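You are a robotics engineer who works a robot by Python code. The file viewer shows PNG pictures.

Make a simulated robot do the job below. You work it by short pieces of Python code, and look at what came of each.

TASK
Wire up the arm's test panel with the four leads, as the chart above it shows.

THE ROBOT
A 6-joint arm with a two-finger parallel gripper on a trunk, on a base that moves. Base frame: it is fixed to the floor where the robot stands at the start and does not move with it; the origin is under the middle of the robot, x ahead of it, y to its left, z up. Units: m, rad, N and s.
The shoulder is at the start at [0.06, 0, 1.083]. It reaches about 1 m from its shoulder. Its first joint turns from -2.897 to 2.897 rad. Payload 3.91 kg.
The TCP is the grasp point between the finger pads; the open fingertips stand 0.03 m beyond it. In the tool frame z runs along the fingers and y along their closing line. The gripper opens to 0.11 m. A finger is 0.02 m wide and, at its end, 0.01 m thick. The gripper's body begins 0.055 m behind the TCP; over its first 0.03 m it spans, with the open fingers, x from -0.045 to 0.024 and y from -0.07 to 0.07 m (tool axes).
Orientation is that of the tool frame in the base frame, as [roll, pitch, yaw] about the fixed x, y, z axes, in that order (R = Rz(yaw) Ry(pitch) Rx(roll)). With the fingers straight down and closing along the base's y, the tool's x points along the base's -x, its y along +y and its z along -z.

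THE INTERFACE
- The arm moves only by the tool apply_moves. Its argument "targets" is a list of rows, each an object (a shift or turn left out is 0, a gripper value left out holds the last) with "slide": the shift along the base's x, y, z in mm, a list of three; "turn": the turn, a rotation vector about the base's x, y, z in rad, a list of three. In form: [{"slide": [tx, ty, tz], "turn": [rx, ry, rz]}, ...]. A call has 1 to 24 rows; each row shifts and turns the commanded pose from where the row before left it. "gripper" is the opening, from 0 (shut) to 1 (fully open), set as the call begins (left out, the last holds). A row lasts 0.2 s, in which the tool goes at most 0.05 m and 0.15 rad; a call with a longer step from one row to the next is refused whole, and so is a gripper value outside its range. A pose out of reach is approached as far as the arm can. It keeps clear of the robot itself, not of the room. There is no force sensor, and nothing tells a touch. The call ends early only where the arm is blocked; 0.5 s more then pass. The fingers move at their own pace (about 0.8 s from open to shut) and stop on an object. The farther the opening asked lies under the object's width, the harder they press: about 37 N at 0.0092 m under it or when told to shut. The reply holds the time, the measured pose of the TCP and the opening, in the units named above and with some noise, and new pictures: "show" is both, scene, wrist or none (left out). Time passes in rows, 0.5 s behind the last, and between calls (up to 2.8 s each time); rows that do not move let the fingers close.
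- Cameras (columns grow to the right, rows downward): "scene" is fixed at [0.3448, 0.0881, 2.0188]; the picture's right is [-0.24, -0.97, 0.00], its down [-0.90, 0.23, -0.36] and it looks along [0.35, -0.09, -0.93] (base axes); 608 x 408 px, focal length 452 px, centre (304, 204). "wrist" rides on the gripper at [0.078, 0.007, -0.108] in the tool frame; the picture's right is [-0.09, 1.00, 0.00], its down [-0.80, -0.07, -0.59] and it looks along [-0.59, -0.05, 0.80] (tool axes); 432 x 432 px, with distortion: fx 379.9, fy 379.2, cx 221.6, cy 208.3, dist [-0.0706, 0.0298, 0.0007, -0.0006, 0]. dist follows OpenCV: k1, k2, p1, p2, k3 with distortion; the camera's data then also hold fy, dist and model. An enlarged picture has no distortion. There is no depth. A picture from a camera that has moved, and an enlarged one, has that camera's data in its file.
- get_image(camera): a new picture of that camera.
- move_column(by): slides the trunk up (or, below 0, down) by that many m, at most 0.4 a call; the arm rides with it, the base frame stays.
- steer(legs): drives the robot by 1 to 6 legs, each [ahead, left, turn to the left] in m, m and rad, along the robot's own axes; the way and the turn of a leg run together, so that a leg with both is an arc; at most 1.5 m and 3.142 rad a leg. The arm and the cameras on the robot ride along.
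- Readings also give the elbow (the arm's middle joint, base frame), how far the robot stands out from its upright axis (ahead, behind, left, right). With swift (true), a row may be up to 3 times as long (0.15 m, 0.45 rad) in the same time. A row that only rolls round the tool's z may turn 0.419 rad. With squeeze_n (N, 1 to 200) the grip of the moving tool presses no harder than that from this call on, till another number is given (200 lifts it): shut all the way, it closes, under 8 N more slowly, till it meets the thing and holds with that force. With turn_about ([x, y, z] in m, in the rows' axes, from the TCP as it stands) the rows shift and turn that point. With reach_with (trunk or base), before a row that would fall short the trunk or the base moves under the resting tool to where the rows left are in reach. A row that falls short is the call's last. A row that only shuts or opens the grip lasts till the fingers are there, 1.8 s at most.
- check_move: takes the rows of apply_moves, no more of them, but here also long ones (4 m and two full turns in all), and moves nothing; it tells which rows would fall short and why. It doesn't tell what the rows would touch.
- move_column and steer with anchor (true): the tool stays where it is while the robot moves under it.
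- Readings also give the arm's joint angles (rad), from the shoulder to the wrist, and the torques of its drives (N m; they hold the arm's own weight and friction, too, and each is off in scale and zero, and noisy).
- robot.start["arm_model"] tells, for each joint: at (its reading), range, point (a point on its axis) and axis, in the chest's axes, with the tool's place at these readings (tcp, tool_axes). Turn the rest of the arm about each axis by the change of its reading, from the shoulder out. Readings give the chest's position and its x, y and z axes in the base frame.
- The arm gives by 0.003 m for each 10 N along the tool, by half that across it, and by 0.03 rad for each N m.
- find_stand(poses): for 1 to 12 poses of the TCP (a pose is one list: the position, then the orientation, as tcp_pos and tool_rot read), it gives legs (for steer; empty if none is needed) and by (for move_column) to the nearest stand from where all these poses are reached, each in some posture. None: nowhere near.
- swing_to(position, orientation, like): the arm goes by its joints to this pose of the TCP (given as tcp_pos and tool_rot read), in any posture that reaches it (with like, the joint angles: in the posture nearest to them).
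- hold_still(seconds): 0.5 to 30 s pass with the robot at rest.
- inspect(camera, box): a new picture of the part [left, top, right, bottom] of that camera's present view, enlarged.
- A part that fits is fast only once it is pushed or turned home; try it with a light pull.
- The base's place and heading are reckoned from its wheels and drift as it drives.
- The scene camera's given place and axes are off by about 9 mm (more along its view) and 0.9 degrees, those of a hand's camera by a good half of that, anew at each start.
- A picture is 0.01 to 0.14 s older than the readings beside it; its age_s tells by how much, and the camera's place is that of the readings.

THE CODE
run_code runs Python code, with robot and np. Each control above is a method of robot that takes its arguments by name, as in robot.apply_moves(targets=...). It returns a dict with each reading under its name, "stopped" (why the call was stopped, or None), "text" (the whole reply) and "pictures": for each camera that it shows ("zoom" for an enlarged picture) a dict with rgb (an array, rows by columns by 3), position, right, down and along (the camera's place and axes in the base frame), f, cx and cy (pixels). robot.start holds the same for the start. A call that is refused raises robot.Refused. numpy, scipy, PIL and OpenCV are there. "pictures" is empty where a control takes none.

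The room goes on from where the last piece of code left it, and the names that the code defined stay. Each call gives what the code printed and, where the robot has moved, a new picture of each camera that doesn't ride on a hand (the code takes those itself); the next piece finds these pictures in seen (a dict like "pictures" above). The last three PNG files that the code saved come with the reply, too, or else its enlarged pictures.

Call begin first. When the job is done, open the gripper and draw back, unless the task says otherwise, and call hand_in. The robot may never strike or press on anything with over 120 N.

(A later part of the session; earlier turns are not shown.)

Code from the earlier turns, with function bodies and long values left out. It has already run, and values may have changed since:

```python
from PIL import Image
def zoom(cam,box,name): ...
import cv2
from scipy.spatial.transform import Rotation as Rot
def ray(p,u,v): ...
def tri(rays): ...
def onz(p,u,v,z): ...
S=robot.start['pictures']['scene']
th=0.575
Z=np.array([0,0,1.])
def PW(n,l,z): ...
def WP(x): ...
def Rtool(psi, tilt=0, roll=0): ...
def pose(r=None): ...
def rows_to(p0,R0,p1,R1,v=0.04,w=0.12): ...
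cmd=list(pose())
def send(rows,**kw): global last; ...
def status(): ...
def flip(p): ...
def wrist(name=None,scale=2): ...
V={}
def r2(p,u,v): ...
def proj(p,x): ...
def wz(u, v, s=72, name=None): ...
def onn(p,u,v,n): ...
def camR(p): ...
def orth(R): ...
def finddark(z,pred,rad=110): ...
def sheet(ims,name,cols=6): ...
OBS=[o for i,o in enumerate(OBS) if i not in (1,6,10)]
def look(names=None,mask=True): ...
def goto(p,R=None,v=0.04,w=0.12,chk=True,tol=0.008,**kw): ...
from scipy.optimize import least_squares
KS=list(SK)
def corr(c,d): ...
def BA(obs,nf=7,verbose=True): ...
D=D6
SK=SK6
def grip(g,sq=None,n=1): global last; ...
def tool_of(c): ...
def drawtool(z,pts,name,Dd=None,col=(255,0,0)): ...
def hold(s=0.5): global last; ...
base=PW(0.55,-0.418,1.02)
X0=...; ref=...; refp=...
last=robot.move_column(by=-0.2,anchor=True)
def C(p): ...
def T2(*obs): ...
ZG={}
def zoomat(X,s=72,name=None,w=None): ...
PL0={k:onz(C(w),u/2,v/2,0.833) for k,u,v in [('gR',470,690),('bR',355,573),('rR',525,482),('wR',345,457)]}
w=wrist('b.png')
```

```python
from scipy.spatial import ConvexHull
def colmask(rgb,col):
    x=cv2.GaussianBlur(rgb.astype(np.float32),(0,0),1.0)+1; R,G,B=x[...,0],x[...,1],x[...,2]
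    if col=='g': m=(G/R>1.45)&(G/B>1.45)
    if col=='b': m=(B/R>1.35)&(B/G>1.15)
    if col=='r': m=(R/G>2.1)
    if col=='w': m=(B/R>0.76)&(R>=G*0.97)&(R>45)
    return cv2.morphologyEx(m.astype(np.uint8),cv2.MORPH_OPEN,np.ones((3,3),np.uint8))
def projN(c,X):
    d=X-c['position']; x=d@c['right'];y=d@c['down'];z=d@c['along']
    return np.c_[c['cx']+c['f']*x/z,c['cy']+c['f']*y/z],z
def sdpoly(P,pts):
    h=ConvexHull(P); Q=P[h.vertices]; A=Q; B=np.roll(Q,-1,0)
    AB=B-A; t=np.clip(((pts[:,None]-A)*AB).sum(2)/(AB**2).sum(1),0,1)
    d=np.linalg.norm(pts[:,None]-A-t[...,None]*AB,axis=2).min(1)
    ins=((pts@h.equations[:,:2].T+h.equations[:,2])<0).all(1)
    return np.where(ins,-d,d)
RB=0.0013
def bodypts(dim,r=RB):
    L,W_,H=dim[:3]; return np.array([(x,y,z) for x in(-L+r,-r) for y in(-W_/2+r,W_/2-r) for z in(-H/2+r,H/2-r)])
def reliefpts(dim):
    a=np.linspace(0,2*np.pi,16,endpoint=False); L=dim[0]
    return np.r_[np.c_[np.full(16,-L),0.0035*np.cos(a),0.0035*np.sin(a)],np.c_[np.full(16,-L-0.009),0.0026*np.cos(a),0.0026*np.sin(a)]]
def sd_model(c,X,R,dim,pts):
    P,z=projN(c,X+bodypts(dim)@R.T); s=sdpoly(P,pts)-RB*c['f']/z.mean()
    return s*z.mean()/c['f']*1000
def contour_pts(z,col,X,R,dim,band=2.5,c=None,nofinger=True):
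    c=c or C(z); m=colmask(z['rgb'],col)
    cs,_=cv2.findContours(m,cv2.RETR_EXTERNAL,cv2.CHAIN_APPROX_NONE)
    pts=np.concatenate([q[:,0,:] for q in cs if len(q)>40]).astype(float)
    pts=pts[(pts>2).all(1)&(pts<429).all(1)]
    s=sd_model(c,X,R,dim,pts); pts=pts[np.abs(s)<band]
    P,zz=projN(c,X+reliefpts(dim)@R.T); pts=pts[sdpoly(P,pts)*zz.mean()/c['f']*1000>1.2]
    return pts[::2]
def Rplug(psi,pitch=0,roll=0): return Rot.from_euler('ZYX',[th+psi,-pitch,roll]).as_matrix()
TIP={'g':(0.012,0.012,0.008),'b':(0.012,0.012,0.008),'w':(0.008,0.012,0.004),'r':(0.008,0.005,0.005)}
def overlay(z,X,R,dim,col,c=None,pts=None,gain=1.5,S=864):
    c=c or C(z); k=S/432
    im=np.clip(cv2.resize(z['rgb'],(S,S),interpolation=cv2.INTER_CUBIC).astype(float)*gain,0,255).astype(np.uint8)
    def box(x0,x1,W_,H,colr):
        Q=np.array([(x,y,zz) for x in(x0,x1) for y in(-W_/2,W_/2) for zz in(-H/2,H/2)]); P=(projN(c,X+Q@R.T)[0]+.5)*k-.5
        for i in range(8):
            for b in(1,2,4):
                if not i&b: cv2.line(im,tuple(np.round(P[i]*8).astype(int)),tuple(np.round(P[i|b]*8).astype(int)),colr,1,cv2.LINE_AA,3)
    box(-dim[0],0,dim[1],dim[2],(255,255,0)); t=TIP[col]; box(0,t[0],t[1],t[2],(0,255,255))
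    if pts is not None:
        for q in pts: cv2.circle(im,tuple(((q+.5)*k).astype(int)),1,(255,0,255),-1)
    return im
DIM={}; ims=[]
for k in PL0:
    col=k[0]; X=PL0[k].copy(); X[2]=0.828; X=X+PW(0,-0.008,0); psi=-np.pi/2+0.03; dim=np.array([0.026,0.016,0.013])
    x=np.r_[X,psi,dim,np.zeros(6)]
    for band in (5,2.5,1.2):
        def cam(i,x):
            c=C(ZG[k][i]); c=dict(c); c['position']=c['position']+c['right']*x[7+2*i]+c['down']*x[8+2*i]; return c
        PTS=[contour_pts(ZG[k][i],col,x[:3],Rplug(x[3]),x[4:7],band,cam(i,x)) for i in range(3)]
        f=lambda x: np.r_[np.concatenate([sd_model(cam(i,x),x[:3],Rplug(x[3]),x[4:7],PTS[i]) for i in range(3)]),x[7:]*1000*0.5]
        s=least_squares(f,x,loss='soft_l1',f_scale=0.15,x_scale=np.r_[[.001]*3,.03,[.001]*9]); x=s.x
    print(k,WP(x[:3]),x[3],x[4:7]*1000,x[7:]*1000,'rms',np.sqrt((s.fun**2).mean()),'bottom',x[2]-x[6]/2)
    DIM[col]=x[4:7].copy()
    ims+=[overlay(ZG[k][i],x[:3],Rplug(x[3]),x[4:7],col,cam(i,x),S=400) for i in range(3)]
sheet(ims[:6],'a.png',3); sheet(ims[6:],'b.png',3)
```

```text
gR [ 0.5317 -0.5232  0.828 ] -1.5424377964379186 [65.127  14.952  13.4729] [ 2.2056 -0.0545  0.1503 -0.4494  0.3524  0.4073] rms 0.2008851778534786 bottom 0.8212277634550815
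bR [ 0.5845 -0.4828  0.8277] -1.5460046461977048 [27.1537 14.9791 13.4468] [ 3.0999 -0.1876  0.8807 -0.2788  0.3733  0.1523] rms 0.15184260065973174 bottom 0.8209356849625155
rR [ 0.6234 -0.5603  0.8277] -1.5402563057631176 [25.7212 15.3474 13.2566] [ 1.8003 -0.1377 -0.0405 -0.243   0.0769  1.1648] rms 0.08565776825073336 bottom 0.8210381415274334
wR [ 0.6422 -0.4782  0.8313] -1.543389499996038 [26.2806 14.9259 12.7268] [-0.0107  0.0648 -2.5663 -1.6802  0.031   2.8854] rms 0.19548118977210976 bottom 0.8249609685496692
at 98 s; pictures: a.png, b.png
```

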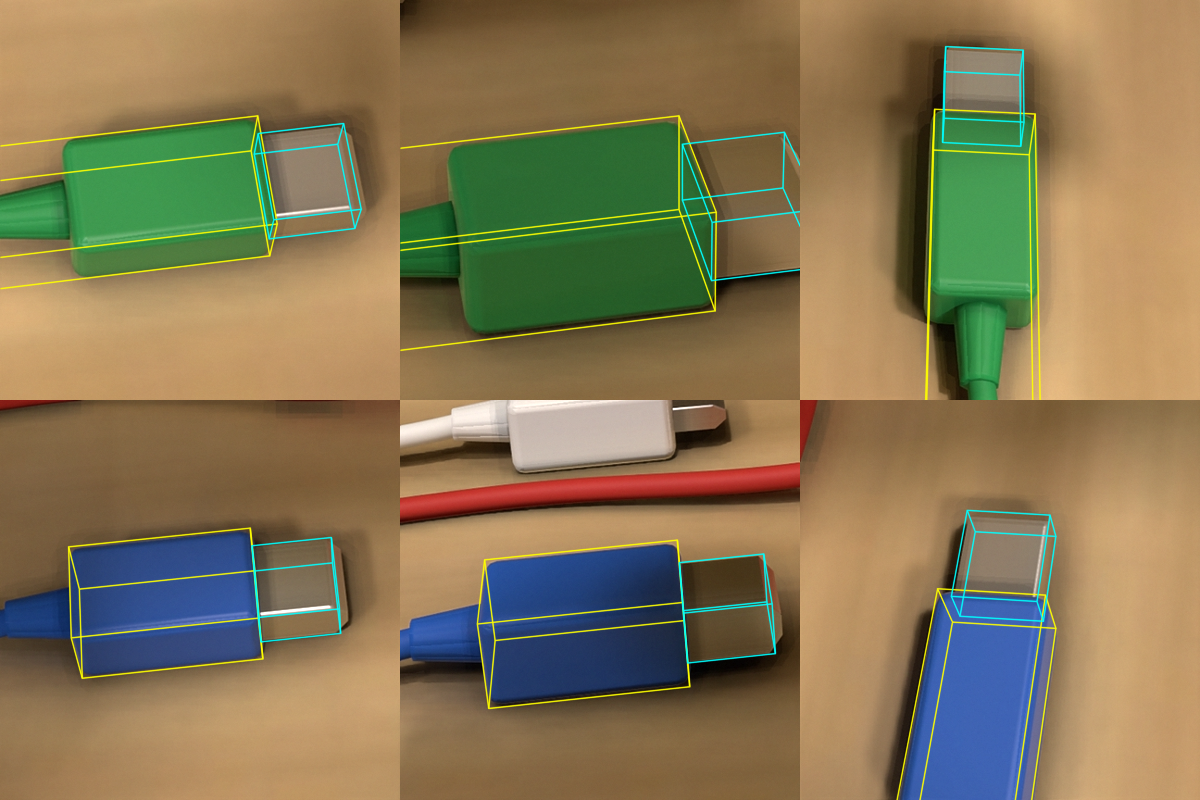

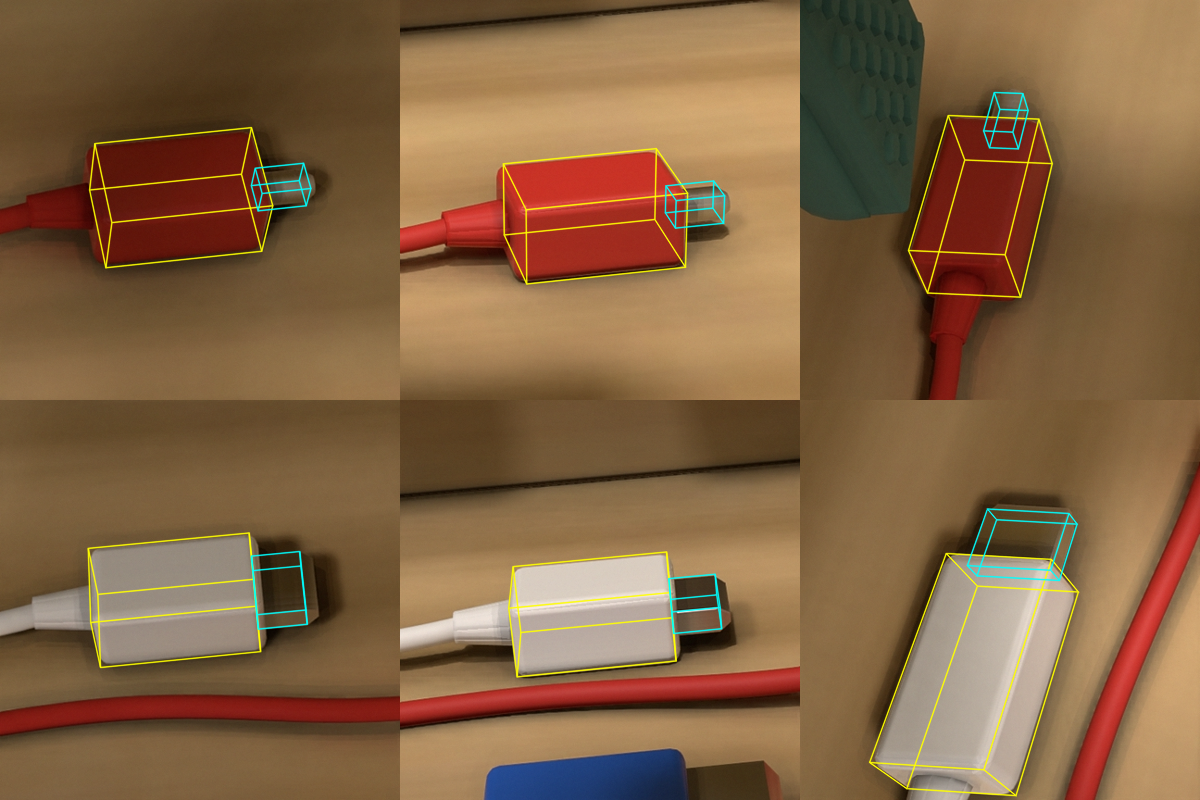

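```python
def sd_model(c,X,R,dim,pts):
    P,z=projN(c,X+bodypts(dim)@R.T); s=sdpoly(P,pts)-RB*c['f']/z.mean()
    P2,z2=projN(c,X+reliefpts(dim)@R.T); s2=sdpoly(P2,pts)
    return np.minimum(s,s2)*z.mean()/c['f']*1000
def all_contour(z,col):
    m=colmask(z['rgb'],col)
    cs,_=cv2.findContours(m,cv2.RETR_EXTERNAL,cv2.CHAIN_APPROX_NONE)
    pts=np.concatenate([q[:,0,:] for q in cs if len(q)>40]).astype(float)
    return pts[(pts>2).all(1)&(pts<429).all(1)][::2]
def sel_pts(c,X,R,dim,pts,band,excl=False):
    s=sd_model(c,X,R,dim,pts); pts=pts[np.abs(s)<band]
    if excl:
        P,zz=projN(c,X+reliefpts(dim)@R.T); pts=pts[sdpoly(P,pts)*zz.mean()/c['f']*1000>1.0]
    return pts
ims=[];FIT={}
for k in PL0:
    col=k[0]; X=PL0[k].copy(); X[2]=0.828; X=X+PW(0.002,-0.010,0); psi=-np.pi/2+0.03; dim=np.array([0.027,0.015,0.0134])
    x=np.r_[X,psi,dim,np.zeros(6)]
    AC=[all_contour(ZG[k][i],col) for i in range(3)]
    for it,band in enumerate((6,4,2.5,1.2,0.8)):
        def cam(i,x):
            c=C(ZG[k][i]); c=dict(c); c['position']=c['position']+c['right']*x[7+2*i]+c['down']*x[8+2*i]; return c
        PTS=[sel_pts(cam(i,x),x[:3],Rplug(x[3]),x[4:7],AC[i],band,it>2) for i in range(3)]
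        f=lambda x: np.r_[np.concatenate([sd_model(cam(i,x),x[:3],Rplug(x[3]),x[4:7],PTS[i]) for i in range(3)]),x[7:]*1000*0.3,(x[4:7]-dim)*(1e5 if it<3 else 10)]
        s=least_squares(f,x,loss='soft_l1',f_scale=0.5 if it<3 else 0.15,x_scale=np.r_[[.001]*3,.03,[.001]*9]); x=s.x
    print(k,WP(x[:3]),x[3],x[4:7]*1000,x[7:]*1000,'rms',np.sqrt((s.fun**2).mean()),'bottom',x[2]-x[6]/2)
    FIT[k]=x
    TIP={'g':(0.0135,0.012,0.008),'b':(0.0135,0.012,0.008),'w':(0.010,0.012,0.004),'r':(0.010,0.005,0.005)}
    ims+=[overlay(ZG[k][i],x[:3],Rplug(x[3]),x[4:7],col,cam(i,x),S=432) for i in range(2)]
sheet(ims[2:],'a.png',2)
# socket sizes
for k in KS:
    out=[]
    for o in OBS:
        if o['k']==k:
            c=C(o['cam']); nn=Rplug(0.028)[:,0]
            Q=[]
            for u,v in o['c'][::2]:
                oo,d=ray(c,u,v); Q.append(oo+d*((SK[k]-oo)@nn)/(d@nn))
            Q=(np.array(Q)-SK[k])@Rplug(0.028)*1000
            out.append((np.ptp(Q[:,1]),np.ptp(Q[:,2])))
    print(k,np.median(out,0))
```

```text
gR [ 0.5315 -0.5225  0.8295] -1.5418259062013573 [26.7123 14.9647 13.3945] [ 1.6508 -0.3632 -0.4784 -1.4964  0.5658  0.4122] rms 0.12716587398371665 bottom 0.822816758191283
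bR [ 0.5844 -0.4831  0.828 ] -1.545977962286679 [27.1206 14.9785 13.4214] [ 3.4461 -0.2166  1.2158 -0.4776  0.5611 -0.3018] rms 0.14533734839090154 bottom 0.8212592067084454
rR [ 0.6231 -0.5602  0.8297] -1.5424681651536953 [26.9583 15.2322 13.2457] [ 2.0539 -1.0068 -0.037  -1.8496 -0.0314  0.129 ] rms 0.097578592595944 bottom 0.8230336238771931
wR [ 0.6413 -0.4776  0.833 ] -1.5432687458583616 [26.109  14.8069 12.6917] [-0.6462 -0.0665 -3.2143 -2.6196  0.2412  2.9689] rms 0.15653459104929374 bottom 0.8266099806168208
12V [6.521  6.3999]
24V [6.5476 6.443 ]
PEND [12.7218  5.2012]
POWER [6.4777 6.3172]
LINK [13.1795  5.5737]
A [12.8691  8.9027]
B [12.8979  8.9068]
C [12.8905  8.8999]
SH [13.1302  9.2185]
EL [13.2647  9.2746]
at 98 s; pictures: a.png
```

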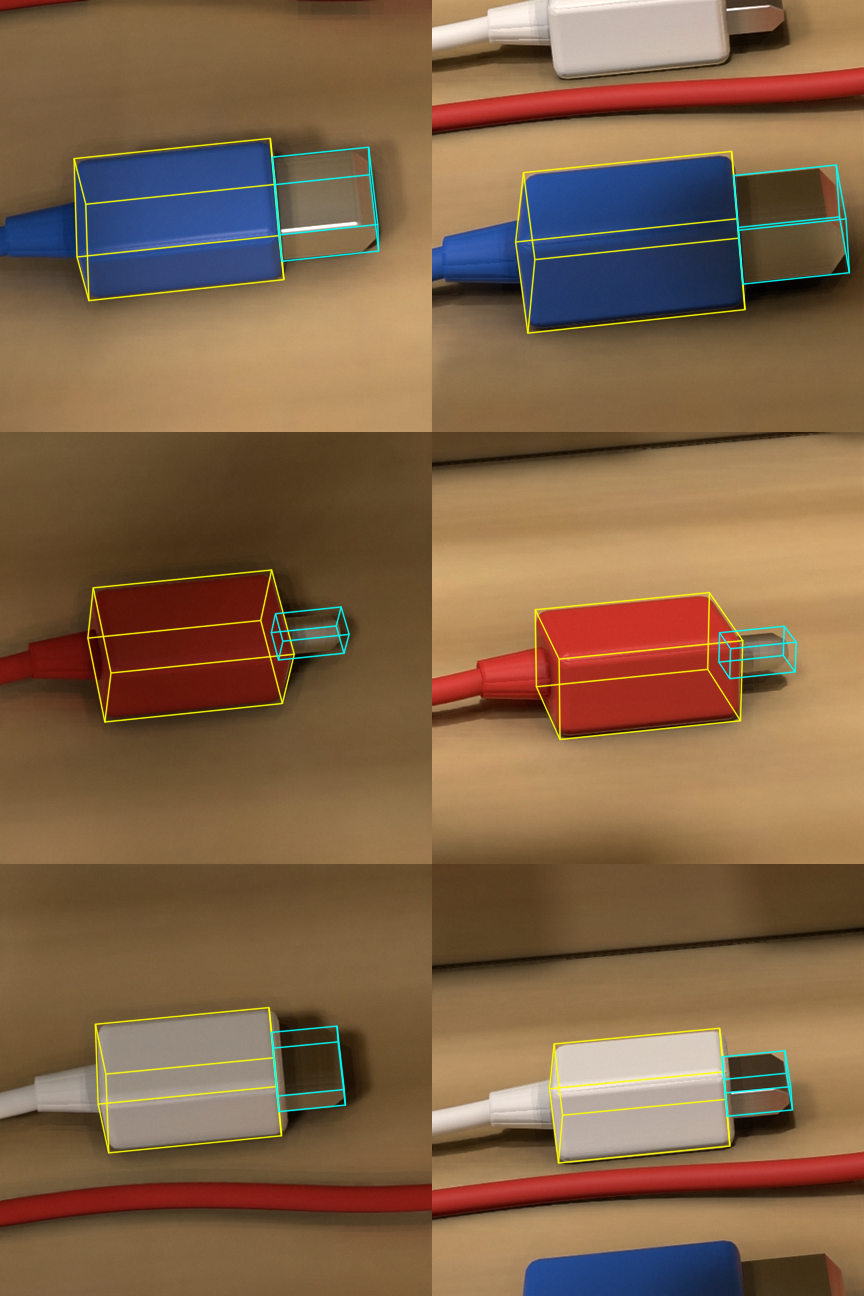

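```python
th=0.603
nv=np.array([np.cos(th),np.sin(th),0]); lv=np.array([-np.sin(th),np.cos(th),0])
for k in KS: print(k,WP(SK[k]))
DIM=np.array([0.027,0.0151,0.0134]); ZS=0.8213
TIP={'g':(0.0137,0.012,0.008),'b':(0.0137,0.012,0.008),'w':(0.010,0.012,0.0045),'r':(0.010,0.0055,0.0055)}
for u,v in [(300,862),(860,787)]: print('edge',WP(onz(C(V['t1']),u/2,v/2,ZS)))
for u,v in [(100,855),(860,763),(757,323)]: print('edge',WP(onz(C(V['t3']),u/2,v/2,ZS)))
for u,v in [(565,343),(615,860)]: print('edge',WP(onz(C(V['t5']),u/2,v/2,ZS)))
for u,v in [(38,478),(5,640)]: print('left edge',WP(onz(C(V['t1']),u/2,v/2,ZS)))
for nm,vv,u,v in [('psu bl','s2',254,597),('psu tr','s2',452,362),('pend bl','s2',512,575),('pend tr','s2',682,346),('mc bl','s1',245,591),('mc tl','s1',210,372),('mc br','s3',257,586),('sh bl','s3',330,578),('sh tr','s3',477,428),('el br','s3',692,545),('btn g','s2',555,455),('btn r','s2',636,448)]:
    print(nm,WP(onn(C(V[vv]),u/2,v/2,0.650)))
goto(PW(0.45,-0.35,1.12),Rtool(0,0.0))
goto(PW(0.45,-0.15,1.15),Rtool(np.pi/2,0.6))
goto(PW(0.42,0.0,1.2),Rtool(np.pi/2,np.pi/2)); hold(); status()
def szoom(X,s=100,name=None):
    u,v=proj(S,X); b=[int(u-s*0.745),int(v-s/2),int(u+s*0.745),int(v+s/2)]
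    dx=max(0,-b[0])-max(0,b[2]-608); dy=max(0,-b[1])-max(0,b[3]-408)
    b=[b[0]+dx,b[1]+dy,b[2]+dx,b[3]+dy]
    p=robot.inspect(camera='scene',box=b)['pictures']['zoom']
    if name: Image.fromarray(p['rgb']).resize((912,612),Image.LANCZOS).save(name)
    return p
def toolgrid(name,axis):
    tp,tR=cmd; p=szoom(tp-tR[:,2]*0.09,190); im=np.clip(cv2.resize(p['rgb'],(1216,816),interpolation=cv2.INTER_CUBIC)*1.7,0,255).astype(np.uint8)
    for a in np.arange(-0.1,0.101,0.02):
        for z in np.arange(-0.22,0.041,0.02):
            q=np.zeros(3); q[axis]=a; q[2]=z
            u,v=proj(p,tp+tR@q); cv2.circle(im,(int(u*2),int(v*2)),4 if abs(a)<1e-6 and abs(z)<1e-6 else 2,(255,0,0) if abs(a)<1e-6 or abs(abs(a)-0.1)<1e-6 else (255,255,0),-1)
    Image.fromarray(im).save(name)
toolgrid('a.png',1)
```

```text
12V [0.6513 0.0154 0.9449]
24V [ 0.6509 -0.0344  0.945 ]
PEND [ 0.6486 -0.1278  0.9467]
POWER [ 0.6487 -0.2275  0.9456]
LINK [ 0.6495 -0.2783  0.945 ]
A [ 0.6494 -0.3283  0.9448]
B [ 0.6494 -0.378   0.9445]
C [ 0.6495 -0.4284  0.9441]
SH [ 0.6499 -0.5332  0.9437]
EL [ 0.6501 -0.6492  0.943 ]
edge [ 0.4765 -0.06    0.8213]
edge [ 0.4753 -0.2619  0.8213]
edge [ 0.4752 -0.3914  0.8213]
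edge [ 0.473  -0.6651  0.8213]
edge [ 0.6982 -0.7138  0.8213]
edge [ 0.4748 -0.7142  0.8213]
edge [ 0.4764 -0.4824  0.8213]
left edge [0.6518 0.0586 0.8213]
left edge [0.5707 0.058  0.8213]
psu bl [0.65   0.0429 0.9245]
psu tr [ 0.65   -0.0605  1.0368]
pend bl [ 0.65   -0.0872  0.9223]
pend tr [ 0.65   -0.1684  1.0359]
mc bl [ 0.65   -0.2014  0.9234]
mc tl [ 0.65   -0.2017  1.0391]
mc br [ 0.65   -0.4572  0.9202]
sh bl [ 0.65   -0.4948  0.9209]
sh tr [ 0.65   -0.5732  0.9966]
el br [ 0.65   -0.6891  0.9184]
btn g [ 0.65   -0.1085  0.9867]
btn r [ 0.65   -0.1489  0.9865]
tcp(n,l,z) [ 0.4195 -0.0009  1.2007] err mm [-0.5014 -0.8552  0.7   ] rot err [-0.0056 -0.0013  0.0014] gap 0.1103 q [-0.199, 0.094, 0.0, 1.478, 1.566, 1.389, -1.571]
at 107 s; pictures: scene, a.png
```

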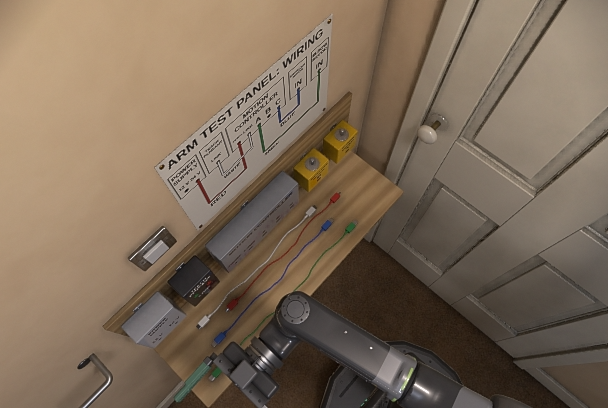

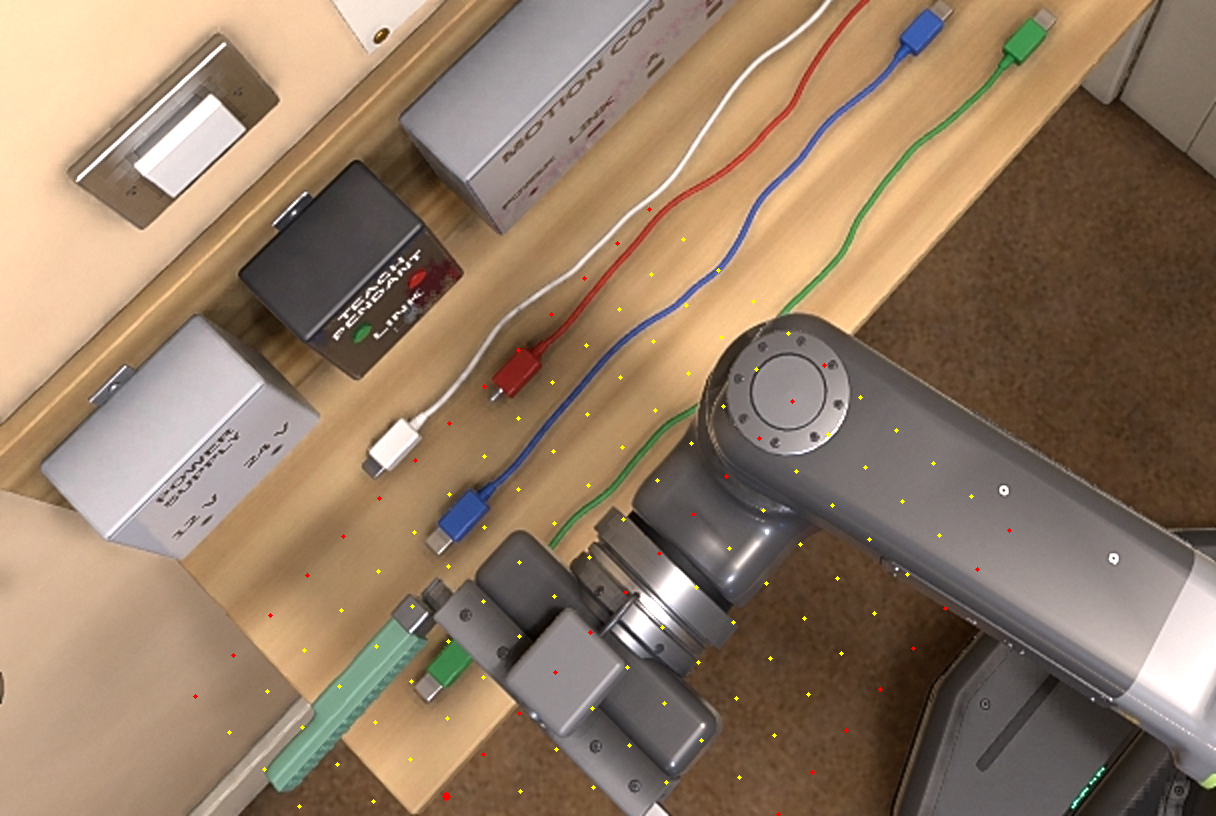

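```python
R1=Rtool(np.pi/2,np.pi/2)@Rot.from_euler('z',np.pi/2).as_matrix()
print(WP(R1[:,0]))
goto(PW(0.47,-0.12,1.2),R1); hold(); status()
toolgrid('a.png',0)
```

```text
[-1.  0. -0.]
tcp(n,l,z) [ 0.4713 -0.1209  1.1973] err mm [ 1.2608 -0.8778 -2.7   ] rot err [ 0.0015 -0.0026  0.0046] gap 0.1103 q [0.124, 0.208, 0.0, 1.367, 1.567, 1.714, -0.007]
at 111 s; pictures: scene, a.png
```

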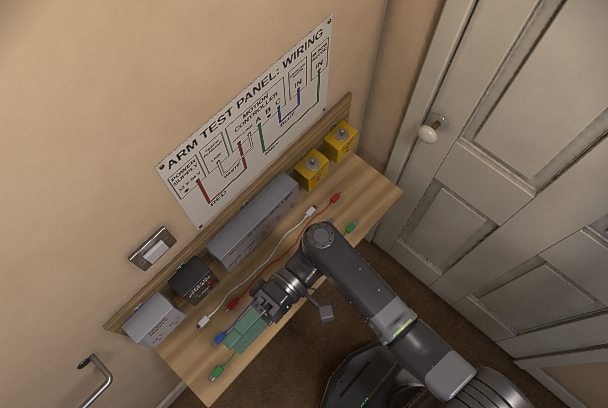

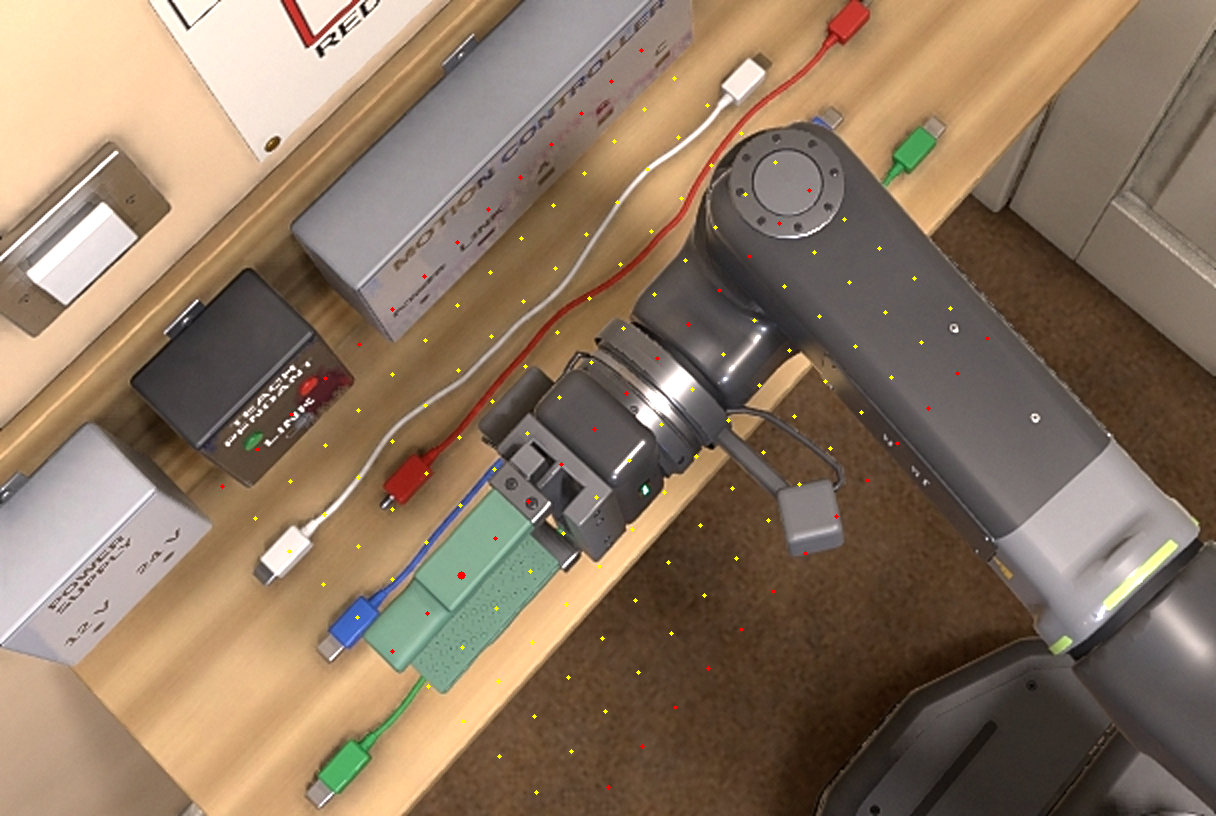

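```python
def boxpts(x0,x1,y0,y1,z0,z1,s=0.008):
    g=[np.linspace(a,b,max(2,int(abs(b-a)/s)+1)) for a,b in((x0,x1),(y0,y1),(z0,z1))]
    return np.array(np.meshgrid(*g)).reshape(3,-1).T
def grippts(gap):
    a=np.linspace(0,2*np.pi,24); cyl=np.concatenate([np.c_[0.045*np.cos(a),0.045*np.sin(a),np.full(24,z)] for z in np.arange(-0.11,-0.19,-0.01)])
    sph=np.concatenate([np.c_[0.065*np.cos(a)*np.cos(e),0.065*np.sin(a)*np.cos(e),np.full(24,-0.205+0.065*np.sin(e))] for e in np.linspace(-1.4,1.4,9)])
    return dict(fing=np.r_[boxpts(-.01,.01,gap/2,gap/2+.01,0.01,.03,.005),boxpts(-.01,.01,-gap/2-.01,-gap/2,0.01,.03,.005),boxpts(-.011,.011,gap/2,gap/2+.015,-.055,.01),boxpts(-.011,.011,-gap/2-.015,-gap/2,-.055,.01)],
      body=np.r_[boxpts(-.026,.026,-.06,.06,-.11,-.055),boxpts(-.045,-.024,-.03,.03,-.09,-.055)],wrist=np.r_[cyl,sph],cam=boxpts(.068,.108,-.01,.03,-.14,-.10))
OBST={'psu':((.648,.7),(-.061,.043),(.922,1.038)),'pend':((.645,.7),(-.169,-.087),(.921,1.037)),'mc':((.648,.7),(-.458,-.2),(.92,1.04)),'sh':((.648,.7),(-.574,-.494),(.919,1.02)),'el':((.648,.7),(-.69,-.609),(.918,1.02)),'back':((.697,.9),(-1,.5),(0,2)),'shelf':((.474,.7),(-.715,.06),(.79,ZS))}
PLUGGED={}
def clearance(p,R,gap=0.03,show=True):
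    B=np.array([nv,lv,Z]); out={}
    ob=dict(OBST)
    for k in PLUGGED:
        s=WP(SK[k]); ob['plug'+k]=((s[0]-.038,s[0]),(s[1]-.008,s[1]+.008),(s[2]-.007,s[2]+.007))
    for part,Q in grippts(gap).items():
        Wq=(p+Q@R.T)@B.T
        for k,b in ob.items():
            b=np.array(b); d=np.maximum(b[:,0]-Wq,Wq-b[:,1]); dd=np.where((d<0).all(1),d.max(1),np.linalg.norm(np.maximum(d,0),axis=1)).min()
            if dd<0.02: out[part+'/'+k]=round(float(dd*1000),1)
    if show: print('clear mm',out)
    return out
AL=0.5
def grasp_pose(X,psi,al=AL,back=0.0150,low=0.0015):
    R=Rtool(psi,al); tipc=X-Rplug(psi)[:,0]*back; tipc[2]=ZS+low+0.01*np.sin(al)
    return tipc-R[:,2]*0.03,R
def fit_flat(z,col,X0,psi0,dim=None,c=None,name=None,bands=(6,4,2.5,1.2),show=True):
    dim=DIM if dim is None else dim
    c=c or C(z); pts=all_contour(z,col); zc=ZS+dim[2]/2
    best=None
    x0=np.r_[WP(X0)[:2]*1000,psi0*30]
    def un(x): return PW(x[0]/1000,x[1]/1000,zc),Rplug(x[2]/30)
    # coarse: maximise inliers
    sub=pts[::2]
    for da in (-0.25,-0.12,0,0.12,0.25):
        for dn in np.arange(-9,9.1,3):
            for dl in np.arange(-9,9.1,3):
                x=x0+[dn,dl,da*30]; s=sd_model(c,*un(x),dim,sub); sc=np.exp(-(s/1.5)**2).sum()
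                if best is None or sc>best[0]: best=(sc,x)
    x=best[1]; xs=x.copy()
    for band in (3,2,1.0):
        P=sel_pts(c,*un(x),dim,pts,band,band<1.5)
        s=least_squares(lambda y: sd_model(c,*un(xs+y),dim,P),x-xs+1e-3,loss='soft_l1',f_scale=0.2,diff_step=None); x=xs+s.x
    X,R=un(x)
    if show: print('plug',WP(X),'psi',round(x[2]/30,4),'rms',np.sqrt((s.fun**2).mean()).round(3),len(P))
    if name: Image.fromarray(overlay(z,X,R,dim,col,c,P,S=648)).save(name)
    return X,x[2]/30
goto(PW(0.45,-0.15,1.15),Rtool(np.pi/2,0.6))
goto(PW(0.50,-0.40,1.08),Rtool(0,0.2))
Xb=FIT['bR'][:3].copy(); psib=-np.pi/2
gp,gR=grasp_pose(Xb,psib); clearance(gp,gR,0.032)
goto(PW(0.55,-0.47,1.0),gR,gripper=0.3)
goto(gp+Z*0.04,gR); hold(); status()
w=wrist('a.png'); z=zoomat(Xb-Rplug(psib)[:,0]*0.01,110,w=w)
Xb,psib=fit_flat(z,'b',Xb,psib,name='b.png'); print(WP(FIT['bR'][:3]))
```

```text
clear mm {'fing/shelf': 1.5, 'body/mc': 17.4, 'wrist/mc': 12.5}
tcp(n,l,z) [ 0.571  -0.4715  0.8928] err mm [ 0.4133 -1.581  -1.1217] rot err [0.0046 0.0038 0.0039] gap 0.0329 q [0.08, 0.593, 0.0, 1.51, -0.571, 1.059, 1.761]
plug [ 0.5725 -0.4945  0.828 ] psi -1.5996 rms 0.373 300
[ 0.5706 -0.4993  0.828 ]
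at 124 s; pictures: scene, a.png, b.png
```

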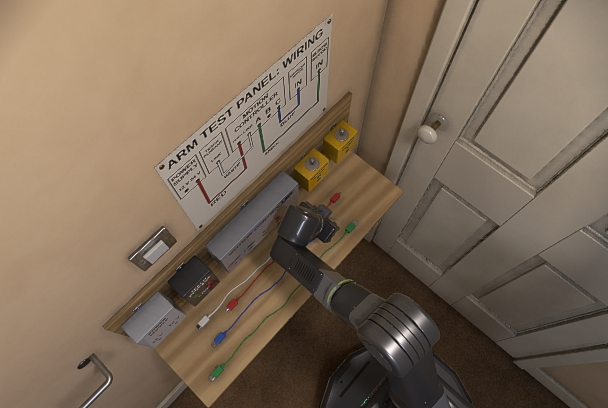

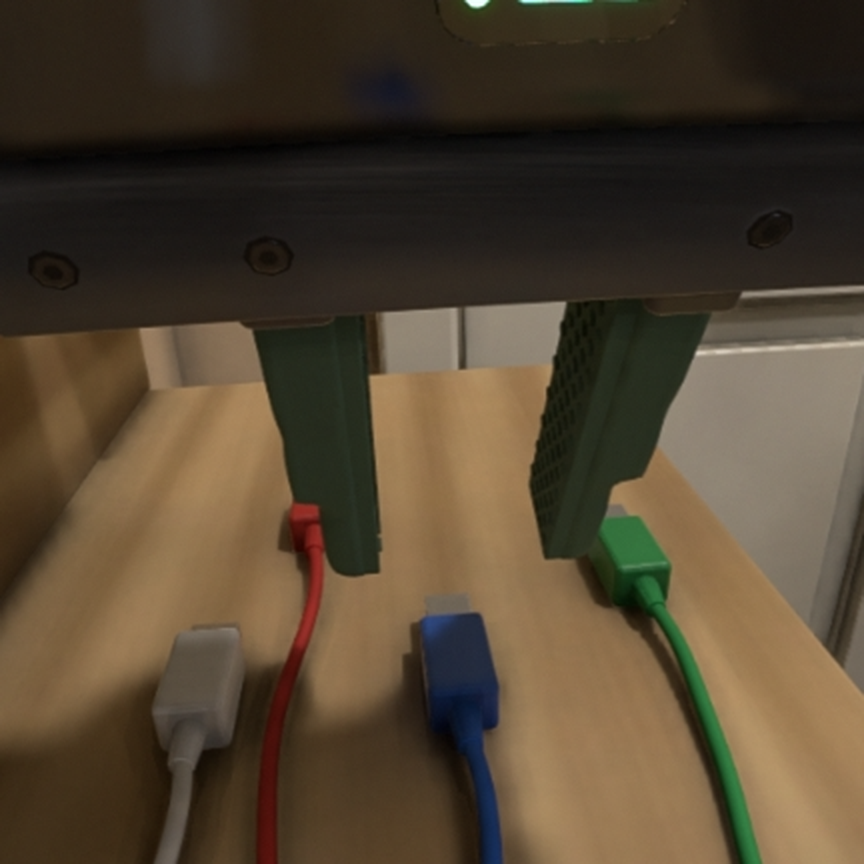

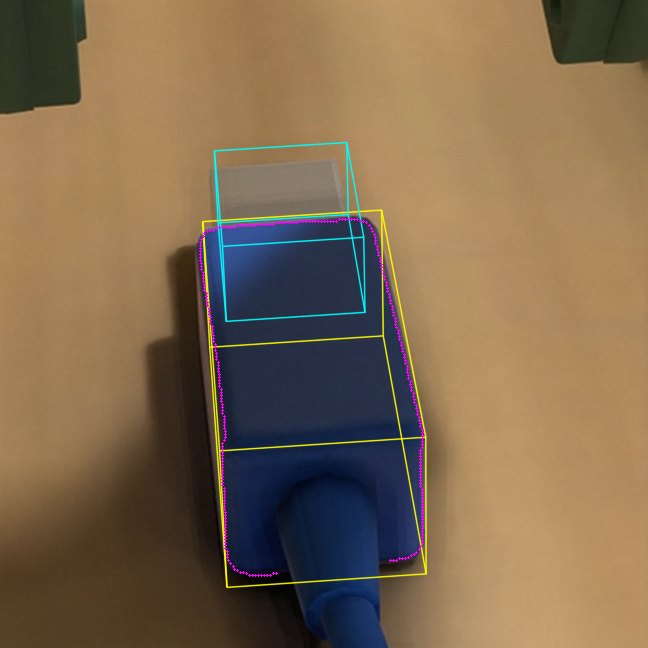

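```python
Xb=PW(0.5728,-0.4965,0.828); psib=-1.575
gp,gR=grasp_pose(Xb,psib)
goto(gp+Z*0.008,gR,v=0.015); hold()
def shift(z1,z2,box=None):
    a=cv2.cvtColor(z1['rgb'],cv2.COLOR_RGB2GRAY).astype(np.float32); b=cv2.cvtColor(z2['rgb'],cv2.COLOR_RGB2GRAY).astype(np.float32)
    x0,y0,x1,y1=box; t=a[y0:y1,x0:x1]; m=cv2.matchTemplate(b,t,cv2.TM_CCOEFF_NORMED); _,s,_,(x,y)=cv2.minMaxLoc(m)
    return x-x0,y-y0,round(s,3)
prev=None
for dz in (8,6,4,2,0,-1.5):
    goto(gp+Z*dz/1000,gR); hold(); z=wz(228,275,100)
    print(dz,WP(pose()[0]-gp)*1000,last['joint torques'],shift(prev,z,(170,150,290,330)) if prev else None); prev=z
    if dz==2: fit_flat(z,'b',Xb,psib,name='a.png')
w=wrist('b.png')
goto(gp,gR)
```

```text
8 [ 0.3435 -0.5744  7.7783] [0.1, -20.04, -0.16, -8.04, -0.81, 0.2, 0.03] None
6 [-0.9393 -1.0267  5.5783] [-0.06, -20.31, -0.23, -8.09, -0.81, 0.22, 0.03] (-5, -12, 0.991)
4 [-1.9074 -0.8458  4.1783] [-0.04, -20.23, -0.3, -8.06, -0.8, 0.2, 0.04] (9, -15, 0.996)
2 [-0.1926 -1.1766  1.7783] [-0.27, -20.49, -0.17, -7.91, -0.79, 0.18, 0.04] (4, -17, 0.995)
plug [ 0.5702 -0.4951  0.828 ] psi -1.6192 rms 0.456 325
0 [-0.815  -0.141  -1.2217] [0.21, -20.22, -0.58, -7.81, -0.79, 0.2, 0.03] (-2, -18, 0.99)
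-1.5 [ 0.1206 -2.485  -2.2217] [-0.06, -20.66, -0.22, -8.16, -0.83, 0.2, 0.04] (4, -13, 0.99)
at 132 s; pictures: scene, a.png, b.png
```

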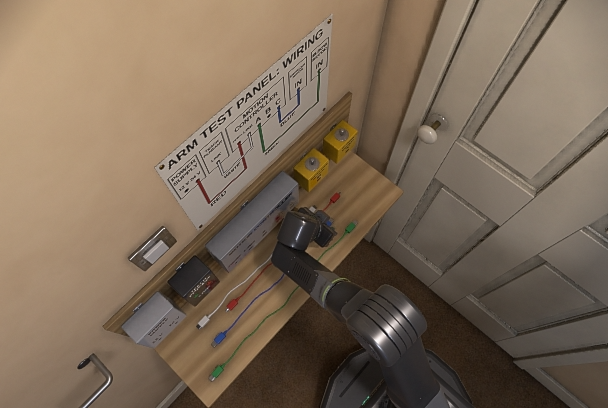

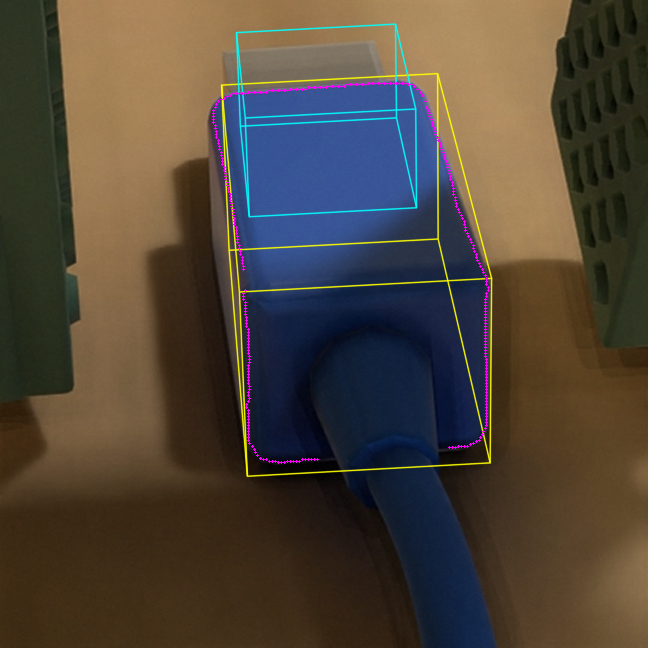

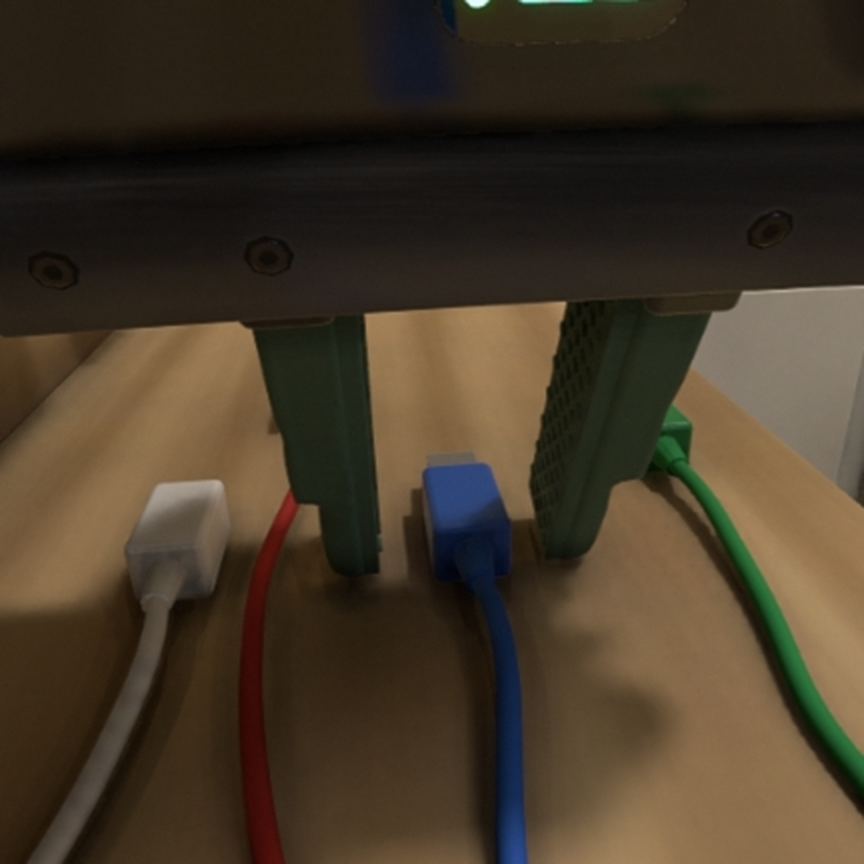

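```python
goto(gp-Z*0.0015); hold(); prev=wz(228,275,100); t0=np.array(last['joint torques'])
for dz in (-2.7,-3.9,-5.1,-6.3):
    goto(gp+Z*dz/1000,gR); hold(); z=wz(228,275,100); s=shift(prev,z,(170,150,290,330))
    print(dz,WP(pose()[0]-gp)*1000,last['joint torques'],s); prev=z
    if last['joint torques'][1]-t0[1]>1.0: break
Image.fromarray(z['rgb']).resize((648,648)).save('a.png')
goto(gp-Z*0.001,gR)
```

```text
-2.7 [-0.0427 -0.43   -1.5217] [-0.47, -19.09, -0.58, -7.21, -0.55, 0.01, 0.01] (-6, -9, 0.98)
at 135 s; pictures: scene, a.png
```

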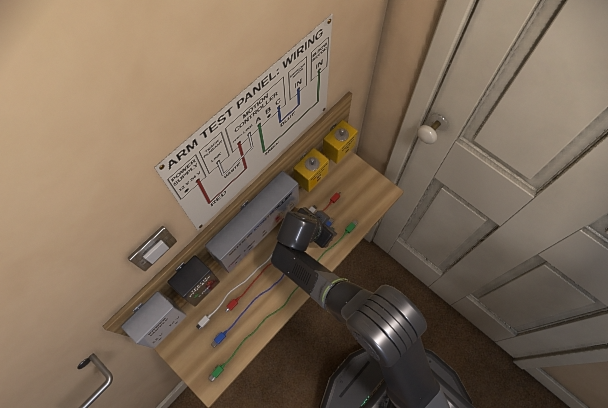

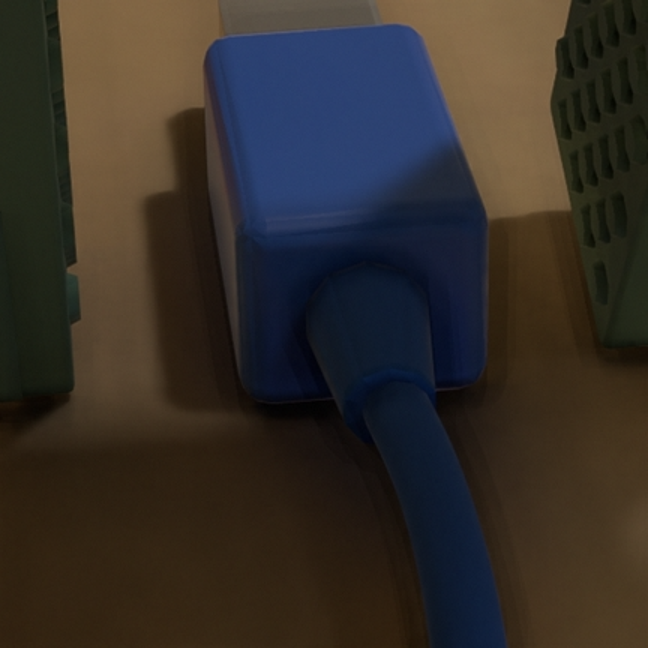

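```python
from scipy.ndimage import map_coordinates
ZS=0.8208
zc_touch=z
def sil(c,X,R,dim,rb=None,step=3):
    rb=RB if rb is None else rb
    P,zz=projN(c,X+bodypts(dim,rb)@R.T)
    a=np.linspace(0,2*np.pi,32,endpoint=False); cir=np.c_[np.cos(a),np.sin(a)]
    Q=np.concatenate([p+cir*rb*c['f']/q for p,q in zip(P,zz)]); h=ConvexHull(Q); return Q[h.vertices],zz.mean()
def samp(Q,step=4):
    Qc=np.r_[Q,Q[:1]]; s=np.r_[0,np.cumsum(np.linalg.norm(np.diff(Qc,axis=0),axis=1))]; t=np.arange(0,s[-1],step)
    f=lambda t: np.c_[np.interp(t%s[-1],s,Qc[:,0]),np.interp(t%s[-1],s,Qc[:,1])]
    P=f(t); T=f(t+1.5)-f(t-1.5); T/=np.linalg.norm(T,axis=1)[:,None]; return P,np.c_[T[:,1],-T[:,0]]
def edge_pts(z,c,X,R,dim,rng=1.0,excl=None):
    Q,zz=sil(c,X,R,dim); P,N=samp(Q); pm=c['f']/zz/1000
    Pr,_=projN(c,X+reliefpts(dim)@R.T); ok=(sdpoly(Pr,P)>1.0*pm)&(P>6).all(1)&(P<425).all(1)
    if excl is not None: ok&=~excl(P)
    P,N=P[ok],N[ok]
    im=np.log(cv2.GaussianBlur(z['rgb'].astype(np.float32),(0,0),1.0)+15)
    t=np.arange(-rng*pm,rng*pm+.1,0.5); SS=P[:,None]+N[:,None]*t[None,:,None]
    prof=np.stack([map_coordinates(im[...,k],[SS[...,1],SS[...,0]],order=1,mode='nearest') for k in range(3)],-1)
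    g=np.gradient(prof,axis=1); gm=g.mean(-1,keepdims=True); g=np.sqrt(4*((g-gm)**2).sum(-1)+gm[...,0]**2)
    i=g.argmax(1); good=(i>0)&(i<len(t)-1)&(g.max(1)>0.008)
    return (P+N*t[i][:,None])[good]
def sd_body(c,X,R,dim,pts,rb=None):
    Q,zz=sil(c,X,R,dim,rb); return sdpoly(Q,pts)*zz/c['f']*1000
def refine(z,c,un,x,prior=None,excl=None,rngs=(1.2,0.8,0.5)):
    x=np.array(x,float); x0=x.copy()
    for rng in rngs:
        P=edge_pts(z,c,*un(x),rng,excl)
        def f(y):
            r=sd_body(c,*un(y),P)
            return r if prior is None else np.r_[r,(y-x0)*prior]
        def jac(y):
            r0=f(y); return np.array([(f(y+np.eye(len(y))[i]*0.02)-r0)/0.02 for i in range(len(y))]).T
        s=least_squares(f,x,jac=jac,loss='cauchy',f_scale=0.1,max_nfev=30); x=s.x
    return x,P,np.median(np.abs(s.fun[:len(P)]))
# multi-view refit of the size, camera offsets free
for k in ('gR','bR','rR','wR'):
    for i in (0,1,2):
        z=ZG[k][i]; c=C(z); x=FIT[k]; X0=x[:3]-c['right']*x[7+2*i]-c['down']*x[8+2*i]
        o=c['position']; X0=o+(X0-o)*(ZS+0.0067-o[2])/(X0[2]-o[2])
        un=lambda y:(PW(y[0]/1000,y[1]/1000,ZS+y[5]/2000),Rplug(y[2]/30),y[3:6]/1000)
        y,P,e=refine(z,c,un,np.r_[WP(X0)[:2]*1000,-np.pi/2*30,27,15.1,13.4],prior=np.array([0,0,0,.05,.3,.3]),rngs=(2,1.2,.8,.5))
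        print(k,i,np.round(y[:2],1),round(y[2]/30,3),np.round(y[3:],2),round(e,3),len(P))
z=zc_touch; c=C(z)
y,P,e=refine(z,c,un,[571,-495,-1.575*30,27,15.1,13.4],prior=np.array([0,0,0,.3,.05,.05]),rngs=(2,1.2,.8,.5)); print(y,y[2]/30,e,len(P))
Image.fromarray(overlay(z,*un(y),'b',c,P,S=648)).save('a.png')
```

```text
gR 0 [ 516.8 -535.7] -1.573 [27.12 15.05 14.48] 0.013 158
gR 1 [ 516.9 -537.8] -1.568 [27.03 15.46 13.2 ] 0.036 204
gR 2 [ 517.5 -537.7] -1.573 [26.34 15.64 15.42] 0.042 153
bR 0 [ 571.1 -496. ] -1.574 [27.52 15.46 13.23] 0.013 148
bR 1 [ 571.4 -498.3] -1.576 [27.62 16.5  12.54] 0.045 162
bR 2 [ 571. -499.] -1.575 [27.13 15.54 14.04] 0.003 137
rR 0 [ 607.9 -575.9] -1.573 [27.47 15.93 12.38] 0.046 136
rR 1 [ 607.4 -577.6] -1.574 [27.16 15.2  13.33] 0.034 119
rR 2 [ 607.8 -579.1] -1.57 [27.3  15.39 13.31] 0.04 132
wR 0 [ 631.4 -497.2] -1.578 [27.85 15.34 13.55] 0.038 136
wR 1 [ 631.1 -499.4] -1.579 [27.76 16.02 13.41] 0.044 119
wR 2 [ 631.4 -500.5] -1.572 [27.86 15.65 13.53] 0.013 167
[ 571.9768 -499.1515  -47.266    28.4263   15.7733   12.6627] -1.5755345212929888 0.04764964976220335 173
at 135 s; pictures: a.png
```

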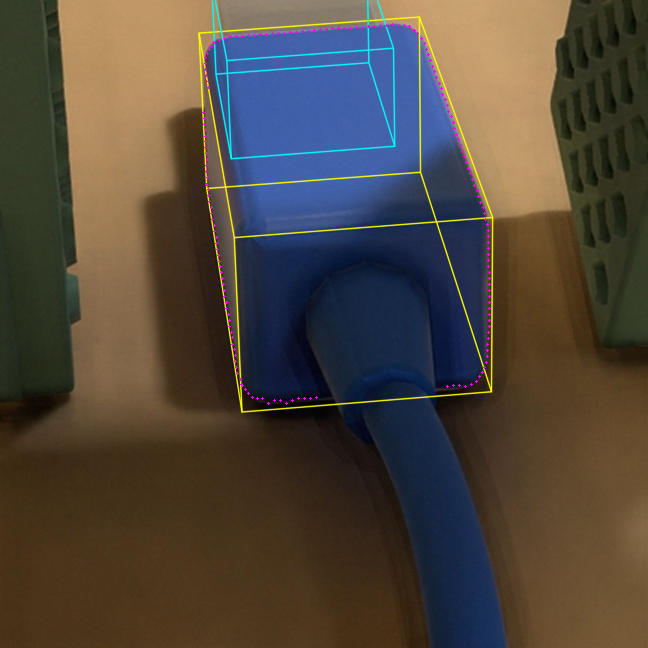

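```python
DIM=np.array([0.0275,0.0156,0.0133]); RB=0.0015
def bodypts(dim,r=None):
    r=RB if r is None else r
    L,W_,H=dim[:3]; return np.array([(x,y,z) for x in(-L+r,-r) for y in(-W_/2+r,W_/2-r) for z in(-H/2+r,H/2-r)])
Xb=PW(0.572,-0.498,ZS+DIM[2]/2)
gp,gR=grasp_pose(Xb,psib,low=0.001); goto(gp,gR); hold()
z0=wz(228,265,100)
print(grip(0,6)); hold(); print(last['finger_gap']); print(grip(0,200)); hold(); print(last['finger_gap'],last['joint torques'])
z1=wz(228,265,100)
goto(gp+Z*0.02,gR,v=0.01); hold(); z2=wz(228,265,100); print(last['finger_gap'],last['joint torques'])
sheet([z0['rgb'],z1['rgb'],z2['rgb']],'a.png',3)
w=wrist('b.png')
```

```text
0.0157
0.0157
0.0148
0.0148 [-0.2, -20.52, 0.02, -7.75, -0.79, 0.2, 0.03]
0.0148 [-0.06, -19.73, -0.17, -8.21, -0.88, 0.17, 0.05]
at 141 s; pictures: scene, a.png, b.png
```

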